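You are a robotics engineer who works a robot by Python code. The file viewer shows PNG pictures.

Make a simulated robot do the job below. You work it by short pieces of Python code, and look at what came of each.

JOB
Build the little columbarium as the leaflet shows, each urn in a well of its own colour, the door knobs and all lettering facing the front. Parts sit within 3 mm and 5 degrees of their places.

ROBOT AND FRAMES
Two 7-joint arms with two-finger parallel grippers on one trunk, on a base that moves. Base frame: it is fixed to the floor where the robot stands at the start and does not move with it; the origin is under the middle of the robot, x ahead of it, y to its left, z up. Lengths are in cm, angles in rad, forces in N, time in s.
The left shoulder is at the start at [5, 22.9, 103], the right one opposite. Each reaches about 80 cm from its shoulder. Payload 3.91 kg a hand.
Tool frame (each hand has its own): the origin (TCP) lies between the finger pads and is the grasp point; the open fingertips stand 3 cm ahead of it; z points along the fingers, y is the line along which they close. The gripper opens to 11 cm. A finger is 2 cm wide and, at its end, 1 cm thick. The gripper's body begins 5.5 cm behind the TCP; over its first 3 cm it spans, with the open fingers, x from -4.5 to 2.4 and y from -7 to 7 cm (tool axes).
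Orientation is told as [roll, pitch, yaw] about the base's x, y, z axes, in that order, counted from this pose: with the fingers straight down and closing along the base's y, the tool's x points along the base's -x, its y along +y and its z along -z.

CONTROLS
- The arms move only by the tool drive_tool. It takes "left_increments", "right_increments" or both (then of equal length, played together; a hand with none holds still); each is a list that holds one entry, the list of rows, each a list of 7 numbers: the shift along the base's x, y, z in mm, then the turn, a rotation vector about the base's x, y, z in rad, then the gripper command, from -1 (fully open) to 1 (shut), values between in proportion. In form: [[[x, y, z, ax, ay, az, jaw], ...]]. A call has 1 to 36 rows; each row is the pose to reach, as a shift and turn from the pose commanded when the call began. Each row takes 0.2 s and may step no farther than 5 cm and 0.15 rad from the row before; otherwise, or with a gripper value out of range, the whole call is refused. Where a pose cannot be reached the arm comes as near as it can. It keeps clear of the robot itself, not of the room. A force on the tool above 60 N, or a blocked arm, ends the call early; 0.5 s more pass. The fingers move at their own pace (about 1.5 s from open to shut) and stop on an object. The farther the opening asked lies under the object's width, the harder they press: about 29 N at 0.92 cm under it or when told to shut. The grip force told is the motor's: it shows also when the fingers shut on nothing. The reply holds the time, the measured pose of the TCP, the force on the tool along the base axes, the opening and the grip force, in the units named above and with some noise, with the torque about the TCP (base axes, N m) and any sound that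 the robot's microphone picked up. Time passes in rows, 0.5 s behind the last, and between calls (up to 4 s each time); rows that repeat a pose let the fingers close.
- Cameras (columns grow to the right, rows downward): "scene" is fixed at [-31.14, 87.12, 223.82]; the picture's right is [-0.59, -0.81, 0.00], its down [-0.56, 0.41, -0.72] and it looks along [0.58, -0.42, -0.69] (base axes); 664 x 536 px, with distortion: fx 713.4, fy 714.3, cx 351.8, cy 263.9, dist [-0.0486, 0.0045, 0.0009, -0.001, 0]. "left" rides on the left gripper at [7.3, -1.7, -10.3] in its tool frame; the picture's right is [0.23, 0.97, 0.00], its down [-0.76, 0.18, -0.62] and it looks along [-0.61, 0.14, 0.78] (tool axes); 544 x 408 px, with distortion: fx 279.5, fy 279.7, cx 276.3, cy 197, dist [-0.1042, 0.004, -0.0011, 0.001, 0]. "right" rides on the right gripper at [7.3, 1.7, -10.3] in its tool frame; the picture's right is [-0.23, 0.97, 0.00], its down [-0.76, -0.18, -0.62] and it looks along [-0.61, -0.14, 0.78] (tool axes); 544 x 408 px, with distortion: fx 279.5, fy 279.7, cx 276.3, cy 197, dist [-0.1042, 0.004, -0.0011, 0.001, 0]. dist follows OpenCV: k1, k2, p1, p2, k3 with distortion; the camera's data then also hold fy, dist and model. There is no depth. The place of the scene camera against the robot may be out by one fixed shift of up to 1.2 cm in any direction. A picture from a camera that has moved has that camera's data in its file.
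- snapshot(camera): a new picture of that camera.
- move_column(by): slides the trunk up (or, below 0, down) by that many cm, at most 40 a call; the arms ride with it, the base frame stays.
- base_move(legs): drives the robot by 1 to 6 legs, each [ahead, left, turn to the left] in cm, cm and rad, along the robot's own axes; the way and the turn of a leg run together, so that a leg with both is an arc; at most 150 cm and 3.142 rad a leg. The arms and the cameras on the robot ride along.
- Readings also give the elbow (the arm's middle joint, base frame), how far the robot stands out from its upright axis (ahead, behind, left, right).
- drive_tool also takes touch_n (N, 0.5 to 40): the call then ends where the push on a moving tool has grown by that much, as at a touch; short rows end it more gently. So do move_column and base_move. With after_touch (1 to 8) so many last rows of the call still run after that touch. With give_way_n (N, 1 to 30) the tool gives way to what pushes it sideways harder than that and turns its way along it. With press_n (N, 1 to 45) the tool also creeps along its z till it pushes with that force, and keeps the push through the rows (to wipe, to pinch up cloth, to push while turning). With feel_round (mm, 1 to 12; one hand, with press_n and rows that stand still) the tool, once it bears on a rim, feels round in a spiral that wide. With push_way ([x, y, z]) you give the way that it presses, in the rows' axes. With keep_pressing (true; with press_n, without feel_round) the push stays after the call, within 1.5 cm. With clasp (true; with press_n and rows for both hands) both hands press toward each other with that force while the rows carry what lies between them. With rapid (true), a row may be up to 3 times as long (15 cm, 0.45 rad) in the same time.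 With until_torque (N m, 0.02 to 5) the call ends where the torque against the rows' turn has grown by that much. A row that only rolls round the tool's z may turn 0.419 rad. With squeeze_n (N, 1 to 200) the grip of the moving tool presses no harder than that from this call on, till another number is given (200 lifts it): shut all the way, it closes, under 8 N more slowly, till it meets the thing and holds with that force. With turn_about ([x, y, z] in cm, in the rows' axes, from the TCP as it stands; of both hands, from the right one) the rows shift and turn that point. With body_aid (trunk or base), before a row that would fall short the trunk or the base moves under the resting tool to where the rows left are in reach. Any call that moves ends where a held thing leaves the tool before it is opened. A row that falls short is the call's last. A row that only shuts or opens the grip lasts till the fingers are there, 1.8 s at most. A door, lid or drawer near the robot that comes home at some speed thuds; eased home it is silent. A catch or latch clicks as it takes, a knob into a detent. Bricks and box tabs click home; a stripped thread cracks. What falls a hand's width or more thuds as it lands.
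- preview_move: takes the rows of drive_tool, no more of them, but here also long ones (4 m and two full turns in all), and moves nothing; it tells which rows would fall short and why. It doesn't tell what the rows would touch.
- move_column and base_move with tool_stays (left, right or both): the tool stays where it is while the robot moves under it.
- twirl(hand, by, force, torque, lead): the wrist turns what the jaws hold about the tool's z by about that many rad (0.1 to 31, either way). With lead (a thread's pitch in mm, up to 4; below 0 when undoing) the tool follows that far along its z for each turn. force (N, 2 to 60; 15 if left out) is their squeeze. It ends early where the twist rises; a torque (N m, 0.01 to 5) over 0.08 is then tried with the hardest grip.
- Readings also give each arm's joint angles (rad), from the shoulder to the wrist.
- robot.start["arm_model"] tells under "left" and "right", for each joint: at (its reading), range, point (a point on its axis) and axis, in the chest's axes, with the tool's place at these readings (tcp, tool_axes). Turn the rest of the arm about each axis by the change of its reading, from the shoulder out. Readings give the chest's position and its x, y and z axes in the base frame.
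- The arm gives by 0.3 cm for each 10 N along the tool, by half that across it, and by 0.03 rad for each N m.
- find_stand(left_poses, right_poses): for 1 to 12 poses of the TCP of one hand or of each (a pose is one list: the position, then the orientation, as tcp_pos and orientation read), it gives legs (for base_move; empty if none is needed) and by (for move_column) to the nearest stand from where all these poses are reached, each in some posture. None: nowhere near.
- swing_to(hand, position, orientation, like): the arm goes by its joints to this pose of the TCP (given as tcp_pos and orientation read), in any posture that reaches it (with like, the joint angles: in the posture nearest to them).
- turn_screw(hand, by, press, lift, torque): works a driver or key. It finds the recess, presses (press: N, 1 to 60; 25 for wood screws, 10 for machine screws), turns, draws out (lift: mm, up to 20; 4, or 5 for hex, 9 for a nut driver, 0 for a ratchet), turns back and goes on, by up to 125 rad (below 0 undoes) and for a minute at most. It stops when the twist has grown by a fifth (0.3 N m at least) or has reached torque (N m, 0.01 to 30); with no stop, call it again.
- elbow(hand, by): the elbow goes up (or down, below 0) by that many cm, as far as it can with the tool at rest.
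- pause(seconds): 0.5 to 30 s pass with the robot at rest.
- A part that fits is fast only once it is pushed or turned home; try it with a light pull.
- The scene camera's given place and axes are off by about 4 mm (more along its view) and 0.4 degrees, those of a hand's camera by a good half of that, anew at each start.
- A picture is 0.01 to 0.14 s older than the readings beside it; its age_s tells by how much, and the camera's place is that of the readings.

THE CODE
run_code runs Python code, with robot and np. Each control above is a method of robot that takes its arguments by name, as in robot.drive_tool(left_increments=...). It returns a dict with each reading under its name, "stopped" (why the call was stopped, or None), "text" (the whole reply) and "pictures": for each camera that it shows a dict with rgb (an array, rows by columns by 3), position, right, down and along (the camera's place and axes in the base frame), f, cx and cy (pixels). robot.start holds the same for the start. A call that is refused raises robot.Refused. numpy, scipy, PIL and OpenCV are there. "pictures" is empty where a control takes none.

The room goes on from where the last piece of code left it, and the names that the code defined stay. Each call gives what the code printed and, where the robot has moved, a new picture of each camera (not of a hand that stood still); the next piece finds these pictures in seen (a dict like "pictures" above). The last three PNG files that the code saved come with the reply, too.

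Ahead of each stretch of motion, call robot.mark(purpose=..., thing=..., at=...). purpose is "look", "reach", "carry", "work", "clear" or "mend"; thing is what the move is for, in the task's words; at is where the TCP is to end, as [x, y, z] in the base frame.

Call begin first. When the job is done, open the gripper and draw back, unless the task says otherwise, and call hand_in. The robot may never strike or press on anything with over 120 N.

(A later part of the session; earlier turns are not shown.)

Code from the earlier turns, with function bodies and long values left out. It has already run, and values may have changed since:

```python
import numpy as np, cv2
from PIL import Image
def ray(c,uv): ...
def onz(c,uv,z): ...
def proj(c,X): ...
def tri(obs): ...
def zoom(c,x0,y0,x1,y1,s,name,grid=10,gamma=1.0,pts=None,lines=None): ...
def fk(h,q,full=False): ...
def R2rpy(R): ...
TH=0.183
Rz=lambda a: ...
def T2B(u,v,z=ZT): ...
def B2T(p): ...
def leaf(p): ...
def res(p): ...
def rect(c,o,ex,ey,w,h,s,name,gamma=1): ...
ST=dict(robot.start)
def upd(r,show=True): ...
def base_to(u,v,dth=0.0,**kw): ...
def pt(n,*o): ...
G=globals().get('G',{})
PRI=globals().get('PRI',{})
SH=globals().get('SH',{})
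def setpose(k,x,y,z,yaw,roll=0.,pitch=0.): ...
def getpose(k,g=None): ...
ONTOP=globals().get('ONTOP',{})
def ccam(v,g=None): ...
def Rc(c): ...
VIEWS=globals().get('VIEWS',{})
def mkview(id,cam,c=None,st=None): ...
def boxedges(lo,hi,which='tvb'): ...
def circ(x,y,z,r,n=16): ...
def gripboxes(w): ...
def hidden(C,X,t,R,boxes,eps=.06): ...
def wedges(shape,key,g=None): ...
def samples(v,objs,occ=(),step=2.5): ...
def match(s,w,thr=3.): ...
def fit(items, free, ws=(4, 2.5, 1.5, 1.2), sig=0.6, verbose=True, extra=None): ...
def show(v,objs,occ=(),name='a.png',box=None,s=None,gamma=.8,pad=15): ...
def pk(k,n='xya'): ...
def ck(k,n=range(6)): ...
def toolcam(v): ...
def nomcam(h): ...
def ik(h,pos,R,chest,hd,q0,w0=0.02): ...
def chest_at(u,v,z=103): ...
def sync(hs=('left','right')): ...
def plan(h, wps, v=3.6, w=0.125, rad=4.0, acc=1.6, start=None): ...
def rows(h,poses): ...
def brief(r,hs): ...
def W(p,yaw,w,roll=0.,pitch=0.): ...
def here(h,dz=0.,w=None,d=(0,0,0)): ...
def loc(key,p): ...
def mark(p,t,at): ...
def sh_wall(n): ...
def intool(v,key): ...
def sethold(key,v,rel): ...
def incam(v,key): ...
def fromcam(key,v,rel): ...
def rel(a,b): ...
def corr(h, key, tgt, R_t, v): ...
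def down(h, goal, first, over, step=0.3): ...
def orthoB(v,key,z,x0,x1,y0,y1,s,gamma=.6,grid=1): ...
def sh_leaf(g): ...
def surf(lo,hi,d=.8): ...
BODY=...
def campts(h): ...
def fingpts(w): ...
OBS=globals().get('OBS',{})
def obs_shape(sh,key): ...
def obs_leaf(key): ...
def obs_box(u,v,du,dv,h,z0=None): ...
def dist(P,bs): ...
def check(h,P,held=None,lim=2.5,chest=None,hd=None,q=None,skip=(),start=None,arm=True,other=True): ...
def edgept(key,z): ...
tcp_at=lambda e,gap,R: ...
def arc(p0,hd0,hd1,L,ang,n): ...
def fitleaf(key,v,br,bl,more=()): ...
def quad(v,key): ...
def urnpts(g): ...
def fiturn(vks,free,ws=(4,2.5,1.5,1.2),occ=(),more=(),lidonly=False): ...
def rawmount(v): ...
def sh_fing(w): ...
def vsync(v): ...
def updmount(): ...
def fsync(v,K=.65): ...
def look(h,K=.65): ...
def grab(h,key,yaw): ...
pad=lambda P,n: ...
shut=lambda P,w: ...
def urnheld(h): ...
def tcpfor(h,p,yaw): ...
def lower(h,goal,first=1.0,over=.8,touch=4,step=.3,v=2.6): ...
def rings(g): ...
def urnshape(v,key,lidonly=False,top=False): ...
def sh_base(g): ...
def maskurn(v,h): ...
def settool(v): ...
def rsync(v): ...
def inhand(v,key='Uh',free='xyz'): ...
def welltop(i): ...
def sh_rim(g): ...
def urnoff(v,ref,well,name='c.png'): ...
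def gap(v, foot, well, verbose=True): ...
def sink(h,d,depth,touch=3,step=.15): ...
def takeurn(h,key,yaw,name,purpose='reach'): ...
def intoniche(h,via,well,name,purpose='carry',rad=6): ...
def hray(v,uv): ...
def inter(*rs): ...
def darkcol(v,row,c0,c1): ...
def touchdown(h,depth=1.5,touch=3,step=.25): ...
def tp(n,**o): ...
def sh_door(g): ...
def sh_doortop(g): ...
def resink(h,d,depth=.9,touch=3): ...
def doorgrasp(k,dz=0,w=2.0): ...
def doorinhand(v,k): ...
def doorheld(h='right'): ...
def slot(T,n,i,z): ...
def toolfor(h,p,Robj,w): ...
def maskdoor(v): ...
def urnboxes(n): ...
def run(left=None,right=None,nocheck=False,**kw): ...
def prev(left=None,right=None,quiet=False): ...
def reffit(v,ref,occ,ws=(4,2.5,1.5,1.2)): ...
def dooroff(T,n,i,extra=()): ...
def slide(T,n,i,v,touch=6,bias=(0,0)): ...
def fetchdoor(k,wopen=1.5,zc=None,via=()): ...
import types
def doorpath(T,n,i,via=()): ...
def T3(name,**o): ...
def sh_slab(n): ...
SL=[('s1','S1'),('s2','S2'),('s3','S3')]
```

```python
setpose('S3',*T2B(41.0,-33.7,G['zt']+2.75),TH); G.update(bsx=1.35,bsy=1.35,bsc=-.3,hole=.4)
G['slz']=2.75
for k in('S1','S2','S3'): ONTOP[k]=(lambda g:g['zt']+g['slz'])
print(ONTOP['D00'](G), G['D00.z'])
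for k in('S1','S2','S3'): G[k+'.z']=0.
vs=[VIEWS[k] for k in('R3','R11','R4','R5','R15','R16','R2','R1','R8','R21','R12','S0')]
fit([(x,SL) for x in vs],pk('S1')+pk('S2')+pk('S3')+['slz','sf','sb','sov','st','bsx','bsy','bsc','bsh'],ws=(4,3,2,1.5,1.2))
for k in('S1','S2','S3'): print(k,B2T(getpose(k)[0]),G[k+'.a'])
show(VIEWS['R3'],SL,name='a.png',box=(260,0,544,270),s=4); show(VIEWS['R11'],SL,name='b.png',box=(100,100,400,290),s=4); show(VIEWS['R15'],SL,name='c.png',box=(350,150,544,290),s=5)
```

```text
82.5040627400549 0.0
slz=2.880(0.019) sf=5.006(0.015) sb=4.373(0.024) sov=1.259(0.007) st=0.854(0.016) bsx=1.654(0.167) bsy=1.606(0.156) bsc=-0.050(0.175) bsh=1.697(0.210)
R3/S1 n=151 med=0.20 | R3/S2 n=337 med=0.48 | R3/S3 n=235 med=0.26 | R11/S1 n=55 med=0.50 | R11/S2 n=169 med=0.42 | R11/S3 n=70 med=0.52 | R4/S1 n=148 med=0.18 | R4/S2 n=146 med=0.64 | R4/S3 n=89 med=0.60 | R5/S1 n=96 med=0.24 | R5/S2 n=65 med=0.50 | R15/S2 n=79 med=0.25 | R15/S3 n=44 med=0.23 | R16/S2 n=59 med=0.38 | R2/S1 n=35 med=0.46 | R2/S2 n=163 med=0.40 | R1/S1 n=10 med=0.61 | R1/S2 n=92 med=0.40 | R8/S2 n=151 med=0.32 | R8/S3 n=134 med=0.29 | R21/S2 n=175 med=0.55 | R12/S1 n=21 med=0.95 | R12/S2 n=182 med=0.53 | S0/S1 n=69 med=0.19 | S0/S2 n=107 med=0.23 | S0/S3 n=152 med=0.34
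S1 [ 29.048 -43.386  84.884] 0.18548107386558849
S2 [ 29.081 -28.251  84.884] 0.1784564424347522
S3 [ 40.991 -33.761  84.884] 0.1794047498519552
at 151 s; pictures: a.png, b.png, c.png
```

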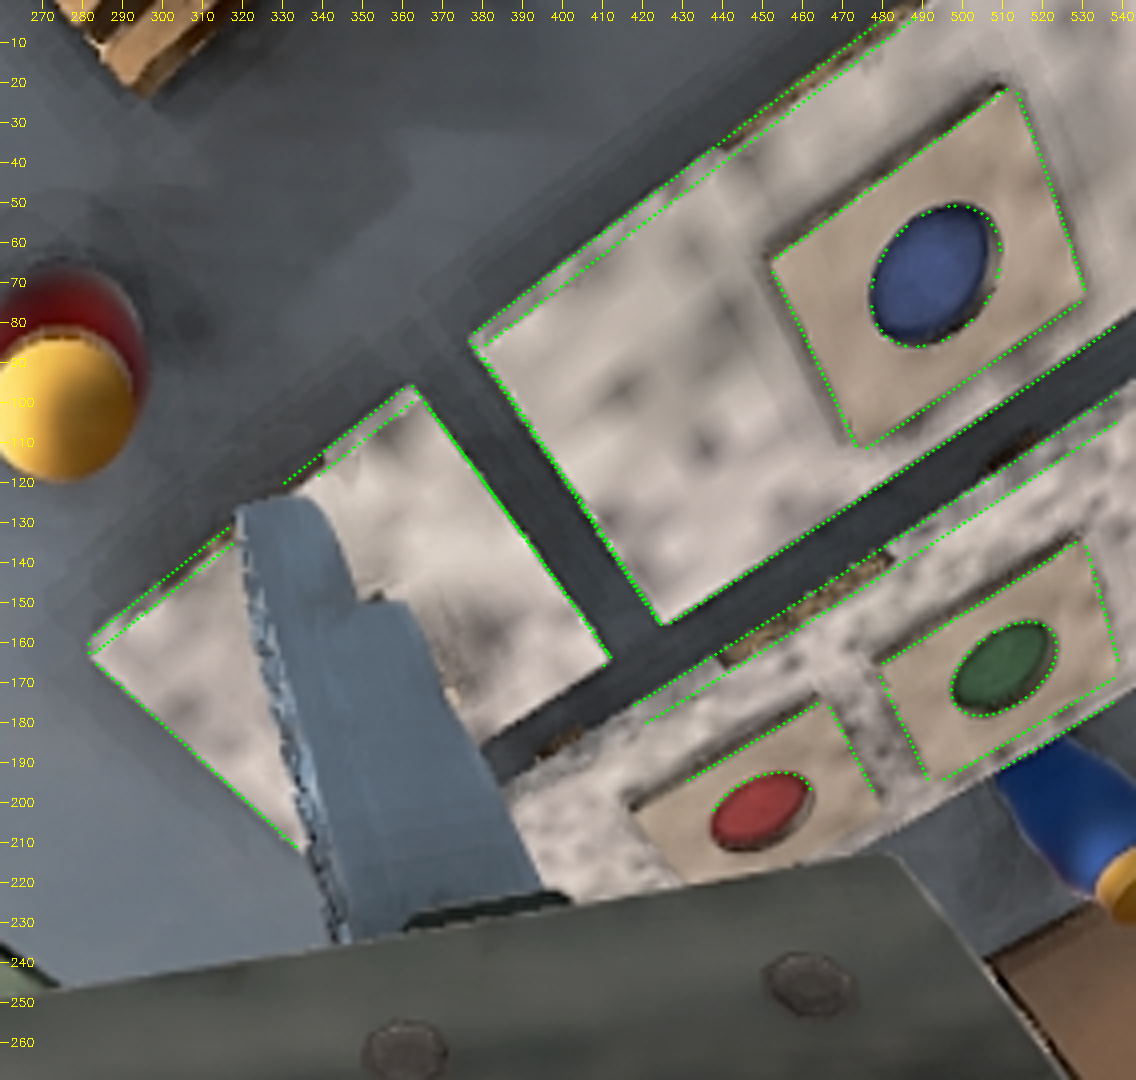

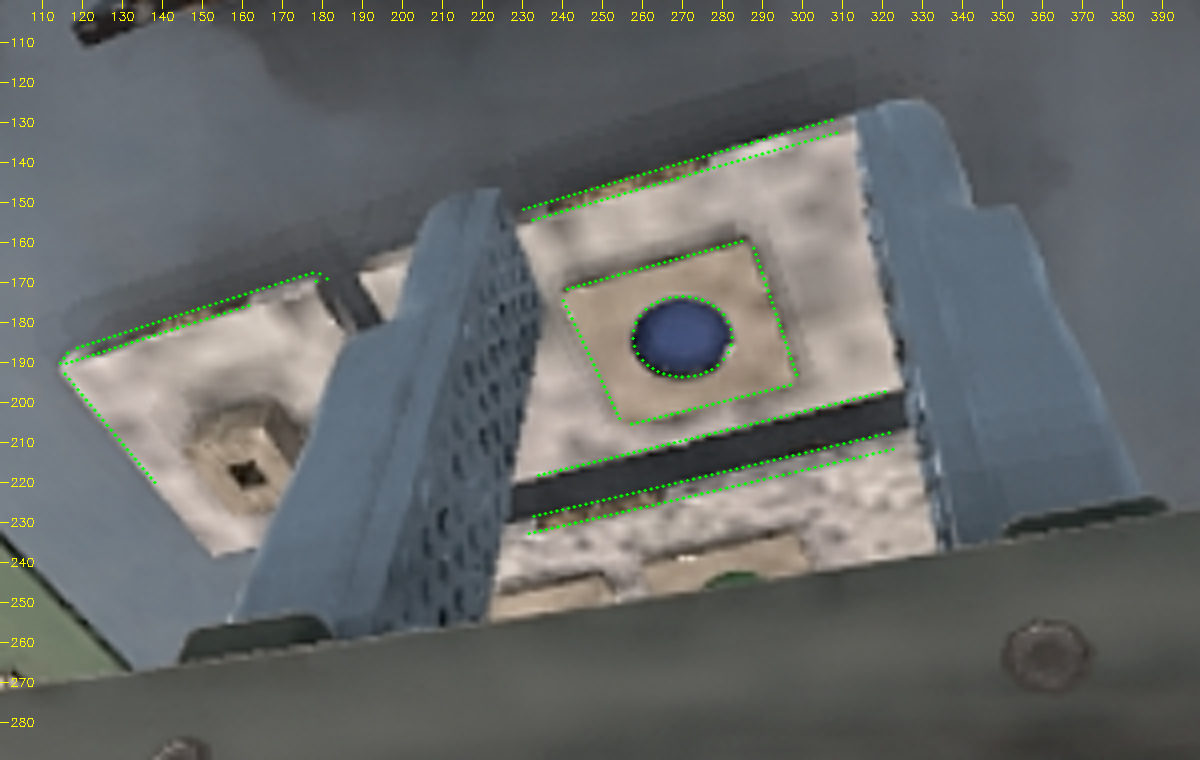

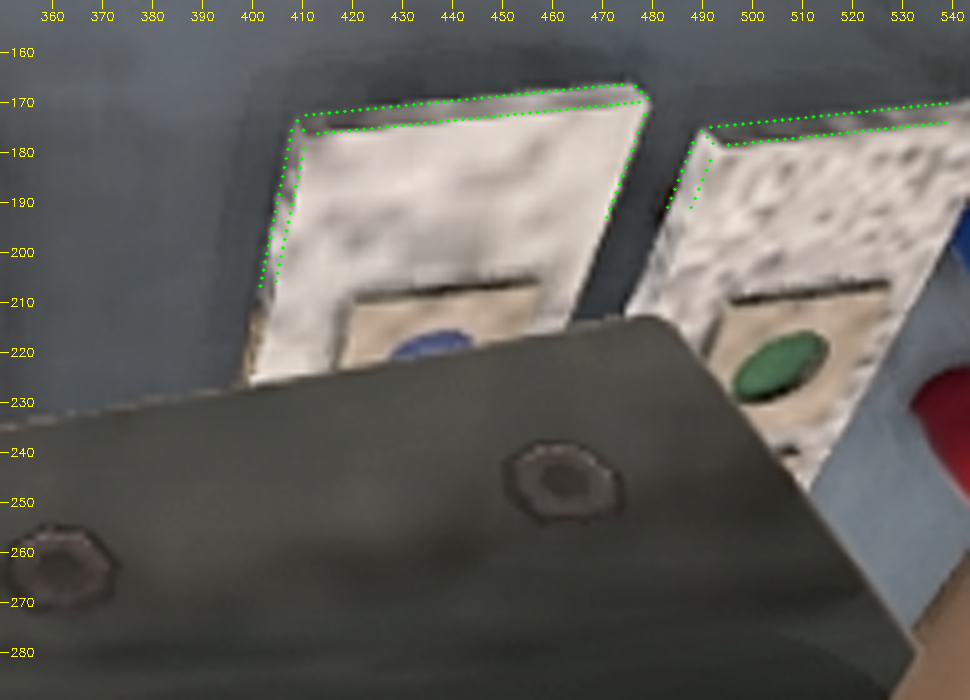

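```python
def bx(b):
    t,R,lo,hi=b; C=np.array([[x,y,z] for x in(lo[0],hi[0]) for y in(lo[1],hi[1]) for z in(lo[2],hi[2])])@R.T+t
    return np.round([B2T(c) for c in C],1)
for k in('leaf','strut'):
    for b in OBS[k]: print(k,bx(b).tolist())
am=robot.start['arm_model']['right']; print(am)
print({k:v for k,v in ST.items() if k not in('pictures','text')})
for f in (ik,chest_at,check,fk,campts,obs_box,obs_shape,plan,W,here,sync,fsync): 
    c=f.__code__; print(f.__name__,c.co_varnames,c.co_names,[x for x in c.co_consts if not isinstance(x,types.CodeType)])
```

```text
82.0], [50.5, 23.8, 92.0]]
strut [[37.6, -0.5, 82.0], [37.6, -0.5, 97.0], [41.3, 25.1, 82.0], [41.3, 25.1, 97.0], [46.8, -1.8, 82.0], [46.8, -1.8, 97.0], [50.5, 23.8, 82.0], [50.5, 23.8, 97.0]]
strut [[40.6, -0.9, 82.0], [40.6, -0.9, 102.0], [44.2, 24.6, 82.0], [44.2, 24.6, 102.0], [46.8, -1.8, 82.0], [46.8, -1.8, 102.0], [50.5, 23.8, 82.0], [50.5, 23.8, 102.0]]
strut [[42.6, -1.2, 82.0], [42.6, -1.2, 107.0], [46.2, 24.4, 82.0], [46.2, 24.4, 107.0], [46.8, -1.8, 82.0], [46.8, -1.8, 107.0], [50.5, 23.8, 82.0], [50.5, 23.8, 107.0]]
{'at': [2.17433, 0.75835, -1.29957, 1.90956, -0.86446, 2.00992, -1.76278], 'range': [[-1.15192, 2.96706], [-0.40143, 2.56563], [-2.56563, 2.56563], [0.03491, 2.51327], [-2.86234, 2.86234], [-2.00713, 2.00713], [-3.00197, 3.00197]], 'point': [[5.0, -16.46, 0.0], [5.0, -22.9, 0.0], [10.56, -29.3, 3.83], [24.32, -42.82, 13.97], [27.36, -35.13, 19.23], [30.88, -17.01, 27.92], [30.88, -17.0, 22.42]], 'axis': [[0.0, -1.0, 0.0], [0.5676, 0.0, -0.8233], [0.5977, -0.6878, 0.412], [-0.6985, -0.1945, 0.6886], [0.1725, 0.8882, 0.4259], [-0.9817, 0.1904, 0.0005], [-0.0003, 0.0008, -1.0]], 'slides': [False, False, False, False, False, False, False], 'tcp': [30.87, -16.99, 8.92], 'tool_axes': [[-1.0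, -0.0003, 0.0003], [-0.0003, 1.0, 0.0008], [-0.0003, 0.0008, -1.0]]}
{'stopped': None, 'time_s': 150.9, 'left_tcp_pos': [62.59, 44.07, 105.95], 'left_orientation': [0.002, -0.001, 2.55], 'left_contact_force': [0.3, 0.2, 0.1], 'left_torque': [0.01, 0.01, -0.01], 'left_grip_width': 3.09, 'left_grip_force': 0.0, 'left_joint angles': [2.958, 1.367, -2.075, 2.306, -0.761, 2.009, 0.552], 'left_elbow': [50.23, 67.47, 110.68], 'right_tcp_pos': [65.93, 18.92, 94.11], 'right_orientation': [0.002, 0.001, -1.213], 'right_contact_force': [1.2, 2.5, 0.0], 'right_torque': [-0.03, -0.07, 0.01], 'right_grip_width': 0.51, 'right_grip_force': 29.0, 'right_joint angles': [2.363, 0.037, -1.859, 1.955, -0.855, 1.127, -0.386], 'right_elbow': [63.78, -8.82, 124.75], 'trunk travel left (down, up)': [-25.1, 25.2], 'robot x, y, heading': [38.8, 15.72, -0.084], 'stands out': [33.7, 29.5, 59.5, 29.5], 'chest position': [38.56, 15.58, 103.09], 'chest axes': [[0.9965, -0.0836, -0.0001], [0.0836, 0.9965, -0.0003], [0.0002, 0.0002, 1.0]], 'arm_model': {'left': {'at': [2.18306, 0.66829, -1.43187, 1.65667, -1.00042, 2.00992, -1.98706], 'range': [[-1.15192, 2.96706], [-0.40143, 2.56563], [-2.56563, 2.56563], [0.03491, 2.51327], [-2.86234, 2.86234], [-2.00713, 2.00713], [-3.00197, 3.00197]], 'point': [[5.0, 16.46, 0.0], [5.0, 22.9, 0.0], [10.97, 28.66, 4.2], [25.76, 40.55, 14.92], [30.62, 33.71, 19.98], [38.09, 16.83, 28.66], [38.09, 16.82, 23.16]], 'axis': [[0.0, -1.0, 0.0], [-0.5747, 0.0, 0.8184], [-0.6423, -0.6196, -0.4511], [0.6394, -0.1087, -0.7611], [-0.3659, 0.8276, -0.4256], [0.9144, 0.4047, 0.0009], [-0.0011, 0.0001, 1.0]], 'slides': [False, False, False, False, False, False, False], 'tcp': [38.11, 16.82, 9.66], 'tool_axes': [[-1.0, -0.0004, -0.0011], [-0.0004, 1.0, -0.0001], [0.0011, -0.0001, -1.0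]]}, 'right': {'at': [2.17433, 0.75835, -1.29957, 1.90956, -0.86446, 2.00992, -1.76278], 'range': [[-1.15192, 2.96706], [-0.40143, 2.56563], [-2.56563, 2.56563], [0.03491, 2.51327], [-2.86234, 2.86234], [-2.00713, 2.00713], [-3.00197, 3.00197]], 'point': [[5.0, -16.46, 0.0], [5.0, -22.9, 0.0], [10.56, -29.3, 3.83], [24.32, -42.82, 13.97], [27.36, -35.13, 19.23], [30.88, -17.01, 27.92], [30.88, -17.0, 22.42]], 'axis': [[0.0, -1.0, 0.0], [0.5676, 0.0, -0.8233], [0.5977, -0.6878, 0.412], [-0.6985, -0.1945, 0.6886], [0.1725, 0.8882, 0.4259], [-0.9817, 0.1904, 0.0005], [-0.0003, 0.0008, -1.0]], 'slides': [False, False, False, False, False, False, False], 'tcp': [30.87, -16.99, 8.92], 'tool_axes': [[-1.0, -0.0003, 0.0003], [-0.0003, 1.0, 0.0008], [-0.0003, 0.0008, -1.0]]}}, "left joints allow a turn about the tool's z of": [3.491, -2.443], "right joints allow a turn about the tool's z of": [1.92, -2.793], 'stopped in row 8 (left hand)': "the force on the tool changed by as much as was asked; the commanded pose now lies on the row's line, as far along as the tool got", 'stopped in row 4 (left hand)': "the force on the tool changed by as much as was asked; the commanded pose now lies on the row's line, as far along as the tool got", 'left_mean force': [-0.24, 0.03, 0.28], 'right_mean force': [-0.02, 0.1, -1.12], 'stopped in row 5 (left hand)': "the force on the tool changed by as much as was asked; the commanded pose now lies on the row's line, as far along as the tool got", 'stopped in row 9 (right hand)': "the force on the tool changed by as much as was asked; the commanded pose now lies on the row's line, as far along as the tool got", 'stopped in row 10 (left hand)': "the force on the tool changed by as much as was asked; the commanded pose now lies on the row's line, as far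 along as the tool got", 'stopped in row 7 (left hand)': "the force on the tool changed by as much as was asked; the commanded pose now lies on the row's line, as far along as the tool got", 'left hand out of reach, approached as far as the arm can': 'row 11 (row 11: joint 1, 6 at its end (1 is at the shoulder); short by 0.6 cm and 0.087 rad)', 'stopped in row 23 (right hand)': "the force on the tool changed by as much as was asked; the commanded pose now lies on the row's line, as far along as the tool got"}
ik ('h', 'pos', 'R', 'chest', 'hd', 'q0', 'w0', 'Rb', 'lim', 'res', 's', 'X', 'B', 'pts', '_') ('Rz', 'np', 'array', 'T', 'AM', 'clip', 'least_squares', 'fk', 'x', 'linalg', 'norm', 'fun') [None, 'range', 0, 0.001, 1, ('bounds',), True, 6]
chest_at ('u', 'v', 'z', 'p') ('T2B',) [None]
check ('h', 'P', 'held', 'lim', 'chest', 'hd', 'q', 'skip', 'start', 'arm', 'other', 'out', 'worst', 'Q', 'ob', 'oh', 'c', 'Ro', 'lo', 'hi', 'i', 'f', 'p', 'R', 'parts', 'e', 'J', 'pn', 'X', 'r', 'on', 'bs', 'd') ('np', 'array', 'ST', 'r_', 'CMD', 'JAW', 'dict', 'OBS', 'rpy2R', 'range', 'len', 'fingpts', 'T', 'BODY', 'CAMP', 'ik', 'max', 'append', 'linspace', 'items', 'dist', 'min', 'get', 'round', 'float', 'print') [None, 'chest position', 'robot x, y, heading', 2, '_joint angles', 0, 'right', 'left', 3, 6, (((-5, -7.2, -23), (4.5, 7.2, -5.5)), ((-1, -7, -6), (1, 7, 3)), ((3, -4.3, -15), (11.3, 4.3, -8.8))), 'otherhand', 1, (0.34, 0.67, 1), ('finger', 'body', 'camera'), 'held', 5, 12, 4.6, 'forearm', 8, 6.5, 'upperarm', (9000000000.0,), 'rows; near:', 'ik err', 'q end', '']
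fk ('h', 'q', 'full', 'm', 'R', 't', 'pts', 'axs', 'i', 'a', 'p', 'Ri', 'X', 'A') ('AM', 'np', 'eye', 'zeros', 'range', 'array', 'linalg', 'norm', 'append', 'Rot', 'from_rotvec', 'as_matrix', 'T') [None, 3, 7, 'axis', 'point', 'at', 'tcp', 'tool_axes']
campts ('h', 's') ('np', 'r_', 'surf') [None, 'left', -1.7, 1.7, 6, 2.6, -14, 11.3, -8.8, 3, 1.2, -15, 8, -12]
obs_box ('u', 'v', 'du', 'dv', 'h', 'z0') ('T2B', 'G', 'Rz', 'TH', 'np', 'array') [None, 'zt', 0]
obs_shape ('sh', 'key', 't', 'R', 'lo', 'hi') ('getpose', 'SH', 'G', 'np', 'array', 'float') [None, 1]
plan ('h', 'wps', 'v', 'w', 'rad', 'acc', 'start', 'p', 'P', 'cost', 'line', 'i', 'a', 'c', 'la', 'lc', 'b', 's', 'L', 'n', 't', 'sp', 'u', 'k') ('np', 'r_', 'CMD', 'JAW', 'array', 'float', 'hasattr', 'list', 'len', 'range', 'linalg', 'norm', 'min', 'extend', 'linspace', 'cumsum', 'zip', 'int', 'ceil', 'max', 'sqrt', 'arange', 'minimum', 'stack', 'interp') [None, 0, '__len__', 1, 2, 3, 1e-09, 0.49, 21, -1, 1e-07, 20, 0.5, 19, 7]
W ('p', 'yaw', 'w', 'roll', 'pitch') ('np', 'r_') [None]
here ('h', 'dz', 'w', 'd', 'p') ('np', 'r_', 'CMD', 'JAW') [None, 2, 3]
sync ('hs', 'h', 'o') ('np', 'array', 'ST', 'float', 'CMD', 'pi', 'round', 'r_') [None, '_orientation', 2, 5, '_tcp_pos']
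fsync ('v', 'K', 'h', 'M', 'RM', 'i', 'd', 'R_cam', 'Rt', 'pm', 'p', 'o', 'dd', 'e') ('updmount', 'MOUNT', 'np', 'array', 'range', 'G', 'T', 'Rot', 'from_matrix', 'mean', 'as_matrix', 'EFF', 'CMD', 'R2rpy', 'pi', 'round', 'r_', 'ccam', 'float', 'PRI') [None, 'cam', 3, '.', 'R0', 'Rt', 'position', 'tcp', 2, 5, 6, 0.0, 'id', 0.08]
at 151 s; pictures: none, as the robot has not moved
```

```python
g2=getpose('Ug2')[0]+np.array([0,0,3.])
ids=[]
for id,vv in VIEWS.items():
    if id[0]=='S': continue
    c=ccam(vv); q=(g2-c['position'])@Rc(c).T; uv=proj(c,g2[None])[0]
    if q[2]>0 and np.hypot(q[0],q[1])<1.5*q[2] and 0<uv[0]<544 and 0<uv[1]<260: print(id,np.round(B2T(c['position']),1),uv.round()); ids.append(id)
print(BODY.min(0),BODY.max(0),len(BODY))
print([ (k,[bx(b).min(0).tolist() for b in OBS[k]],[bx(b).max(0).tolist() for b in OBS[k]]) for k in('wall','leaf')])
```

```text
Traceback (most recent call last):
  File "code107", line 7, in <module>
    if q[2]>0 and np.hypot(q[0],q[1])<1.5*q[2] and 0<uv[0]<544 and 0<uv[1]<260: print(id,np.round(B2T(c['position']),1),uv.round()); ids.append(id)
                                                     ~~^^^
IndexError: invalid index to scalar variable.
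at 151 s; pictures: none, as the robot has not moved
```

```python
ids=[]
for id,vv in VIEWS.items():
    if id[0]=='S': continue
    c=ccam(vv); q=(g2-c['position'])@Rc(c).T; uv=np.ravel(proj(c,g2))
    if q[2]>0 and np.hypot(q[0],q[1])<1.5*q[2] and 0<uv[0]<544 and 0<uv[1]<260: print(id,np.round(B2T(c['position']),1),uv.round()); ids.append(id)
print(BODY.min(0),BODY.max(0),len(BODY))
print([ (k,[bx(b).min(0).tolist() for b in OBS[k]],[bx(b).max(0).tolist() for b in OBS[k]]) for k in('wall','leaf')])
for n,id in zip('abc',[i for i in ids if i in('L25','L26','L27','L28')][-3:]): Image.fromarray(cv2.resize((255*(VIEWS[id]['rgb']/255.)**.7).astype(np.uint8),None,fx=2,fy=2,interpolation=cv2.INTER_CUBIC)).save(n+'.png'); print(n,id)
```

```text
L2 [ 15.7  18.1 123.2] [219. 233.]
R2 [  1.   -9.3 122. ] [461. 238.]
L10 [30.  36.2 98.5] [ 19. 108.]
L11 [26.2 34.  98.6] [ 32. 115.]
R11 [ 10.  -21.5 114. ] [501. 248.]
L27 [53.1 36.6 99.2] [453.  11.]
L28 [55.2 33.9 98.4] [468.  31.]
[ -4.8  -7.2 -15. ] [ 4.5  7.2 -5.5] 1386
[('wall', [[61.6, -200.0, 60.0]], [[71.6, 200.0, 210.0]]), ('leaf', [[27.6, -9.5, 82.2], [27.6, -10.1, 82.1]], [[48.8, 34.5, 108.5], [52.6, 34.5, 82.6]])]
a L27
b L28
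at 151 s; pictures: a.png, b.png
```

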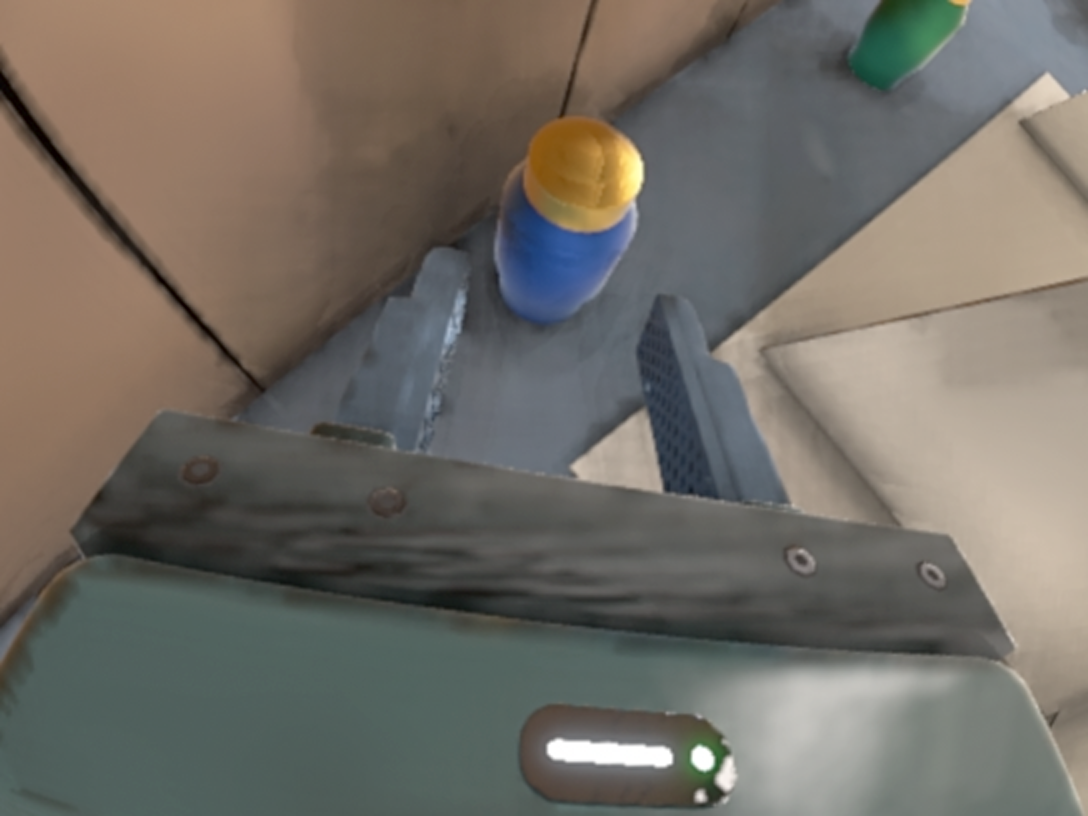

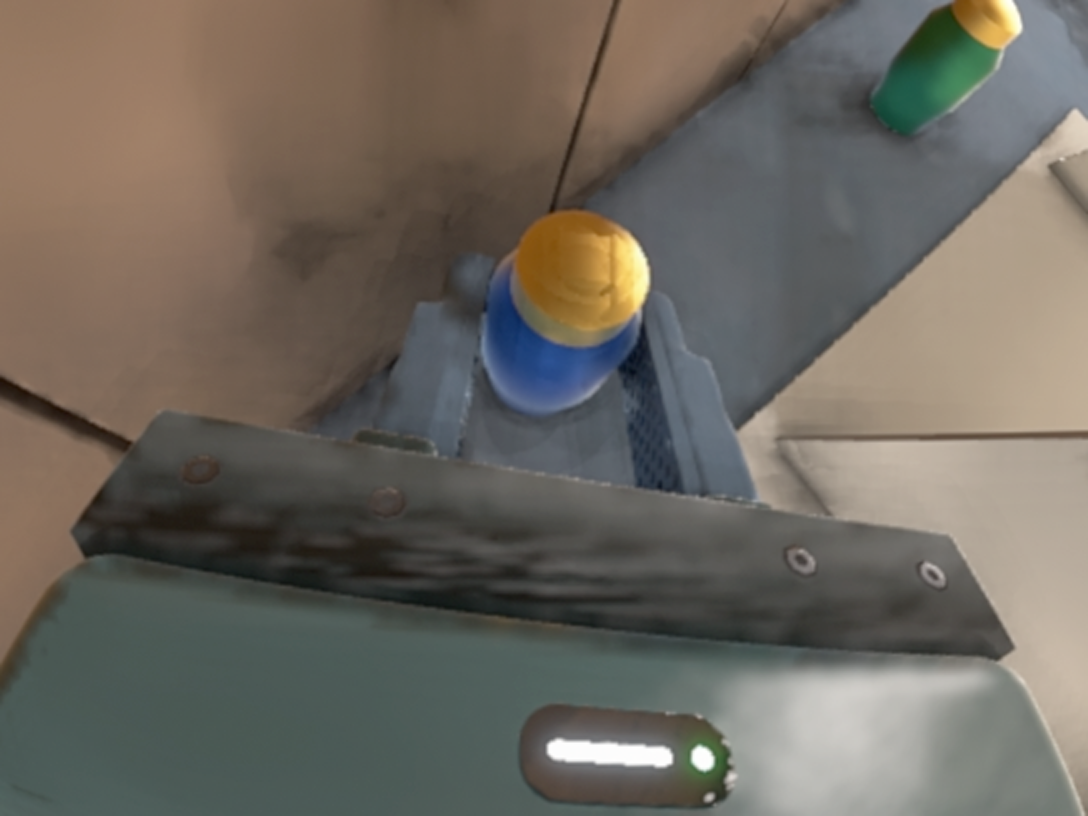

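```python
def nrm(id,a,b):
    c=ccam(VIEWS[id]); r1=ray(c,np.array(a)/2-.25); r2=ray(c,np.array(b)/2-.25)
    r1=np.ravel(r1[-1] if isinstance(r1,tuple) else r1); r2=np.ravel(r2[-1] if isinstance(r2,tuple) else r2); n=np.cross(r1,r2); return n/np.linalg.norm(n)
N=np.array([nrm('L27',(762,350),(900,527)),nrm('L27',(1020,120),(1087,194)),nrm('L28',(778,440),(828,512)),nrm('L28',(1048,165),(1087,208))])
d=np.linalg.svd(N)[2][-1]; d*=np.sign(d[2]); print(Rz(-TH)@d, N@d)
for id,p in(('L27',(762,350)),('L27',(1020,120)),('L28',(778,440)),('L28',(1048,165)),('L27',(1046,73)),('L28',(1075,110)),('L27',(572,470))): print(id,B2T(onz(ccam(VIEWS[id]),np.array(p)/2-.25,G['zt']+.45)))
for id,p in(('L27',(620,120)),('L27',(240,415)),('L27',(760,12)),('L28',(585,207)),('L28',(840,12))): print('wall',id,B2T(onz(ccam(VIEWS[id]),np.array(p)/2-.25,G['zt'])))
print(B2T(getpose('Ug2')[0]))
for n,id in zip('abc',['L10','R2','R11']): Image.fromarray(cv2.resize((255*(VIEWS[id]['rgb']/255.)**.7).astype(np.uint8),None,fx=2,fy=2,interpolation=cv2.INTER_CUBIC)).save(n+'.png')
```

```text
[-0.96   0.265  0.089] [ 0.018 -0.011 -0.016  0.009]
L27 [50.247 23.641 82.454]
L27 [46.711 -1.261 82.454]
L28 [50.261 23.686 82.454]
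L28 [46.818 -0.833 82.454]
L27 [46.668 -8.982 82.454]
L28 [46.683 -8.726 82.454]
L27 [52.372 31.798 82.454]
wall L27 [60.601 19.453 82.004]
wall L27 [60.714 37.681 82.004]
wall L27 [60.931  7.29  82.004]
wall L28 [60.603 21.821 82.004]
wall L28 [60.447  1.133 82.004]
[54.954  5.    82.004]
at 151 s; pictures: a.png, b.png, c.png
```

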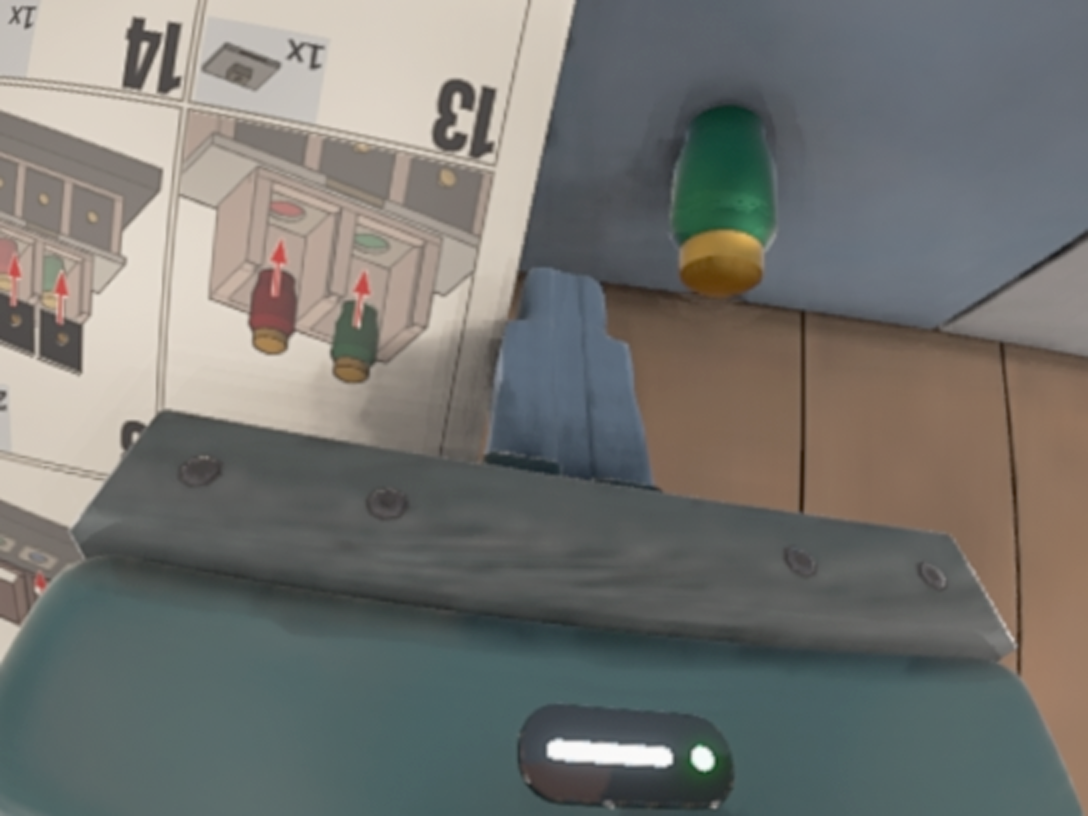

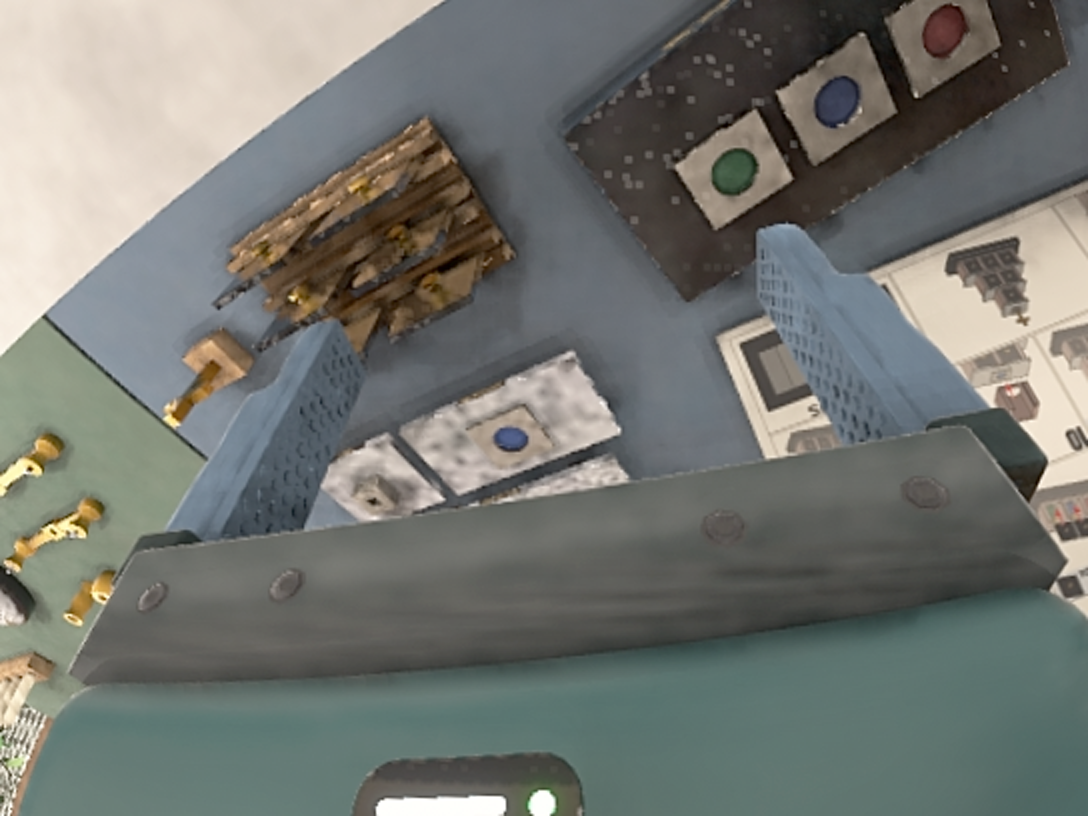

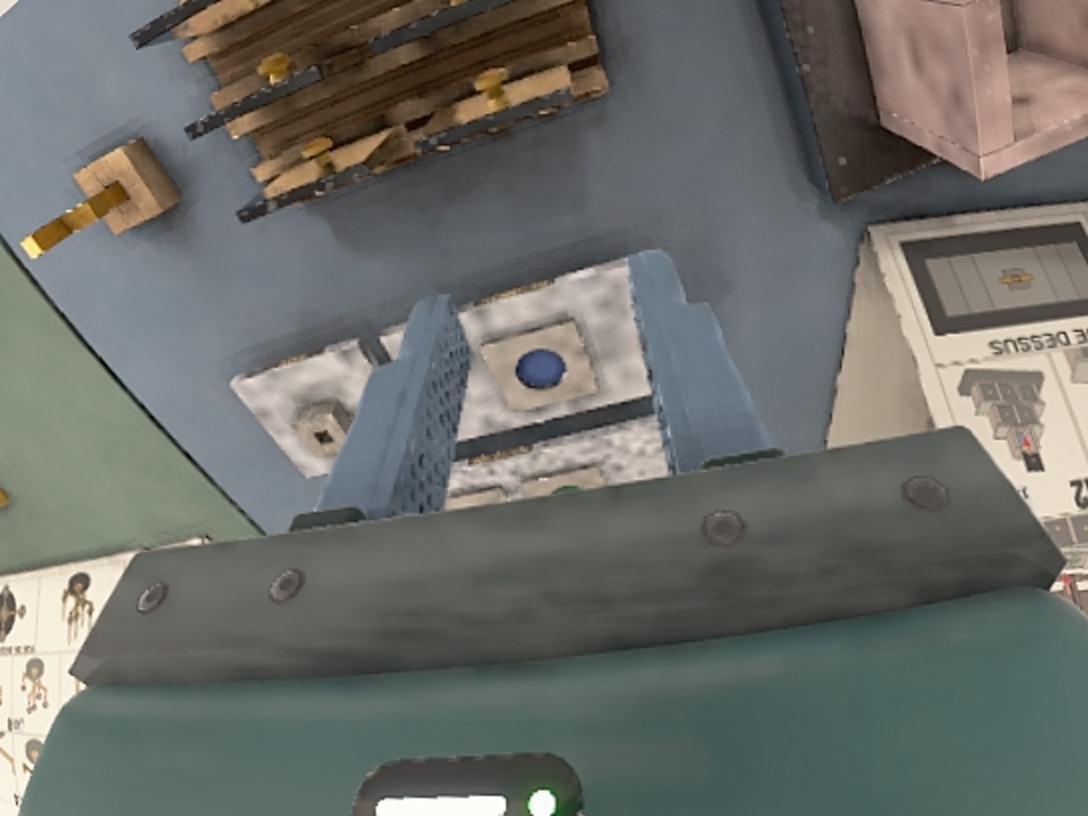

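```python
N=np.array([nrm('L27',(762,350),(1087,280)),nrm('L27',(1020,120),(1087,91)),nrm('L28',(778,440),(1087,435)),nrm('L28',(1048,165),(1087,150))])
d=np.linalg.svd(N)[2][-1]; d*=np.sign(d[2]); print(Rz(-TH)@d, N@d)
e=Rz(TH)@np.array([-.99,.141,0])
for n in N: print(np.degrees(np.arctan(-n[2]/(n@e))))
zoom(VIEWS['L27'],440,0,544,160,7,'a.png',gamma=1.6); zoom(VIEWS['L28'],440,0,544,160,7,'b.png',gamma=1.6)
```

```text
[-0.275  0.032  0.961] [-0.001 -0.008 -0.001  0.01 ]
15.957772726836625
16.457953434969053
15.792311068301732
15.36874967286791
at 151 s; pictures: a.png, b.png
```

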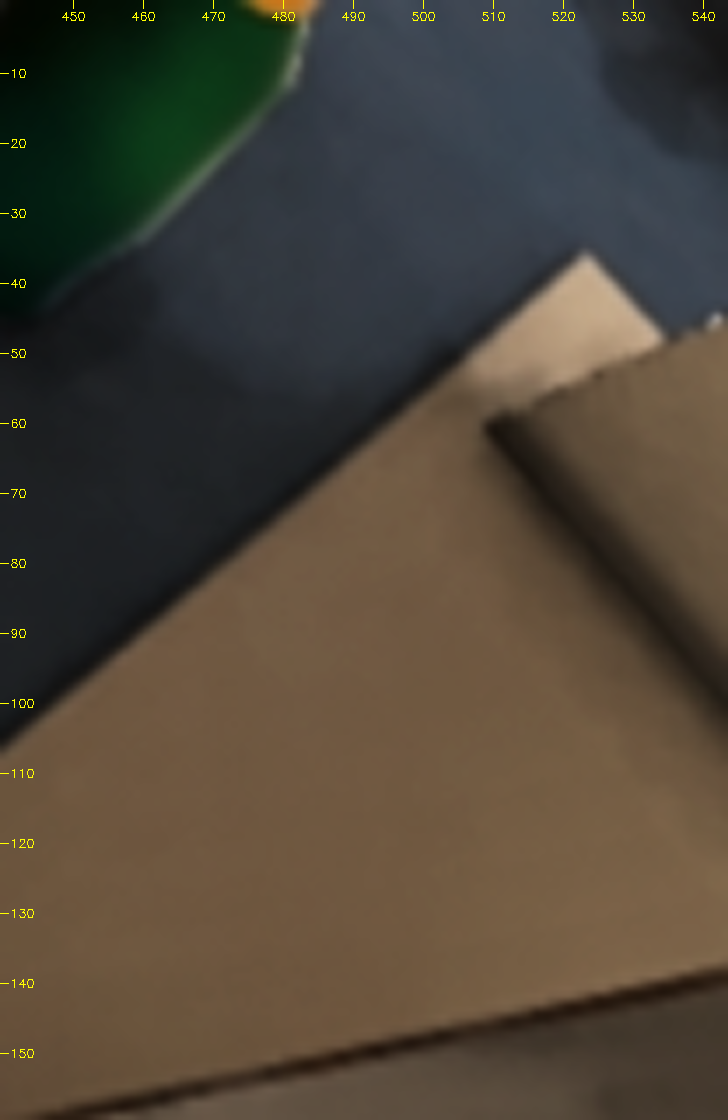

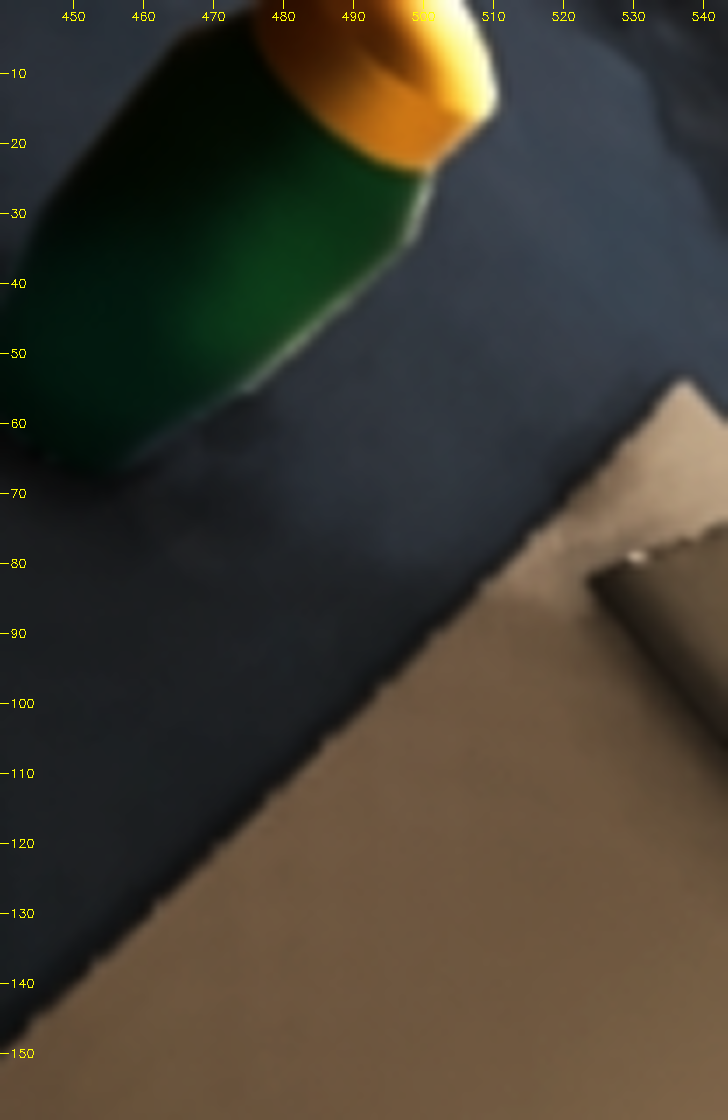

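```python
# ribs as thin boxes, stepped
OBS['strut']=[]
for (u0,v0) in((46.8,-1.1),(50.25,23.65)):
    for h0 in np.arange(0,21,1.5):
        OBS['strut'].append((T2B(u0,v0,G['zt']),Rz(TH-.141),np.array([-18.3+.577*h0,-.5,h0]),np.array([-.285*h0+.1,.5,h0+1.5])))
S=mkview('Sx','scene'); c=ccam(S); ch=np.array(ST['chest position']); hd=ST['robot x, y, heading'][2]
L=[]
for z in(90,80,70,60):
    for r in(10,20):
        a=np.linspace(0,2*np.pi,49); X=np.c_[ch[0]+r*np.cos(a),ch[1]+r*np.sin(a),np.full(49,z)]; uv=proj(c,X)
        if z in(70,): L+=list(zip(uv[:-1],uv[1:]))
pts=proj(c,np.array([[ch[0],ch[1],z] for z in range(0,111,10)])); print(np.round(pts))
zoom(S,290,300,540,536,4,'a.png',grid=20,pts=pts,lines=L)
for n,id in zip('bc',['R22','L34']): Image.fromarray(cv2.resize((255*(VIEWS[id]['rgb']/255.)**.6).astype(np.uint8),None,fx=2,fy=2,interpolation=cv2.INTER_CUBIC)).save(n+'.png')
```

```text
[[401. 559.]
 [403. 545.]
 [405. 530.]
 [407. 514.]
 [409. 497.]
 [412. 479.]
 [414. 459.]
 [417. 438.]
 [420. 415.]
 [423. 390.]
 [426. 363.]
 [430. 334.]]
at 151 s; pictures: a.png, b.png, c.png
```

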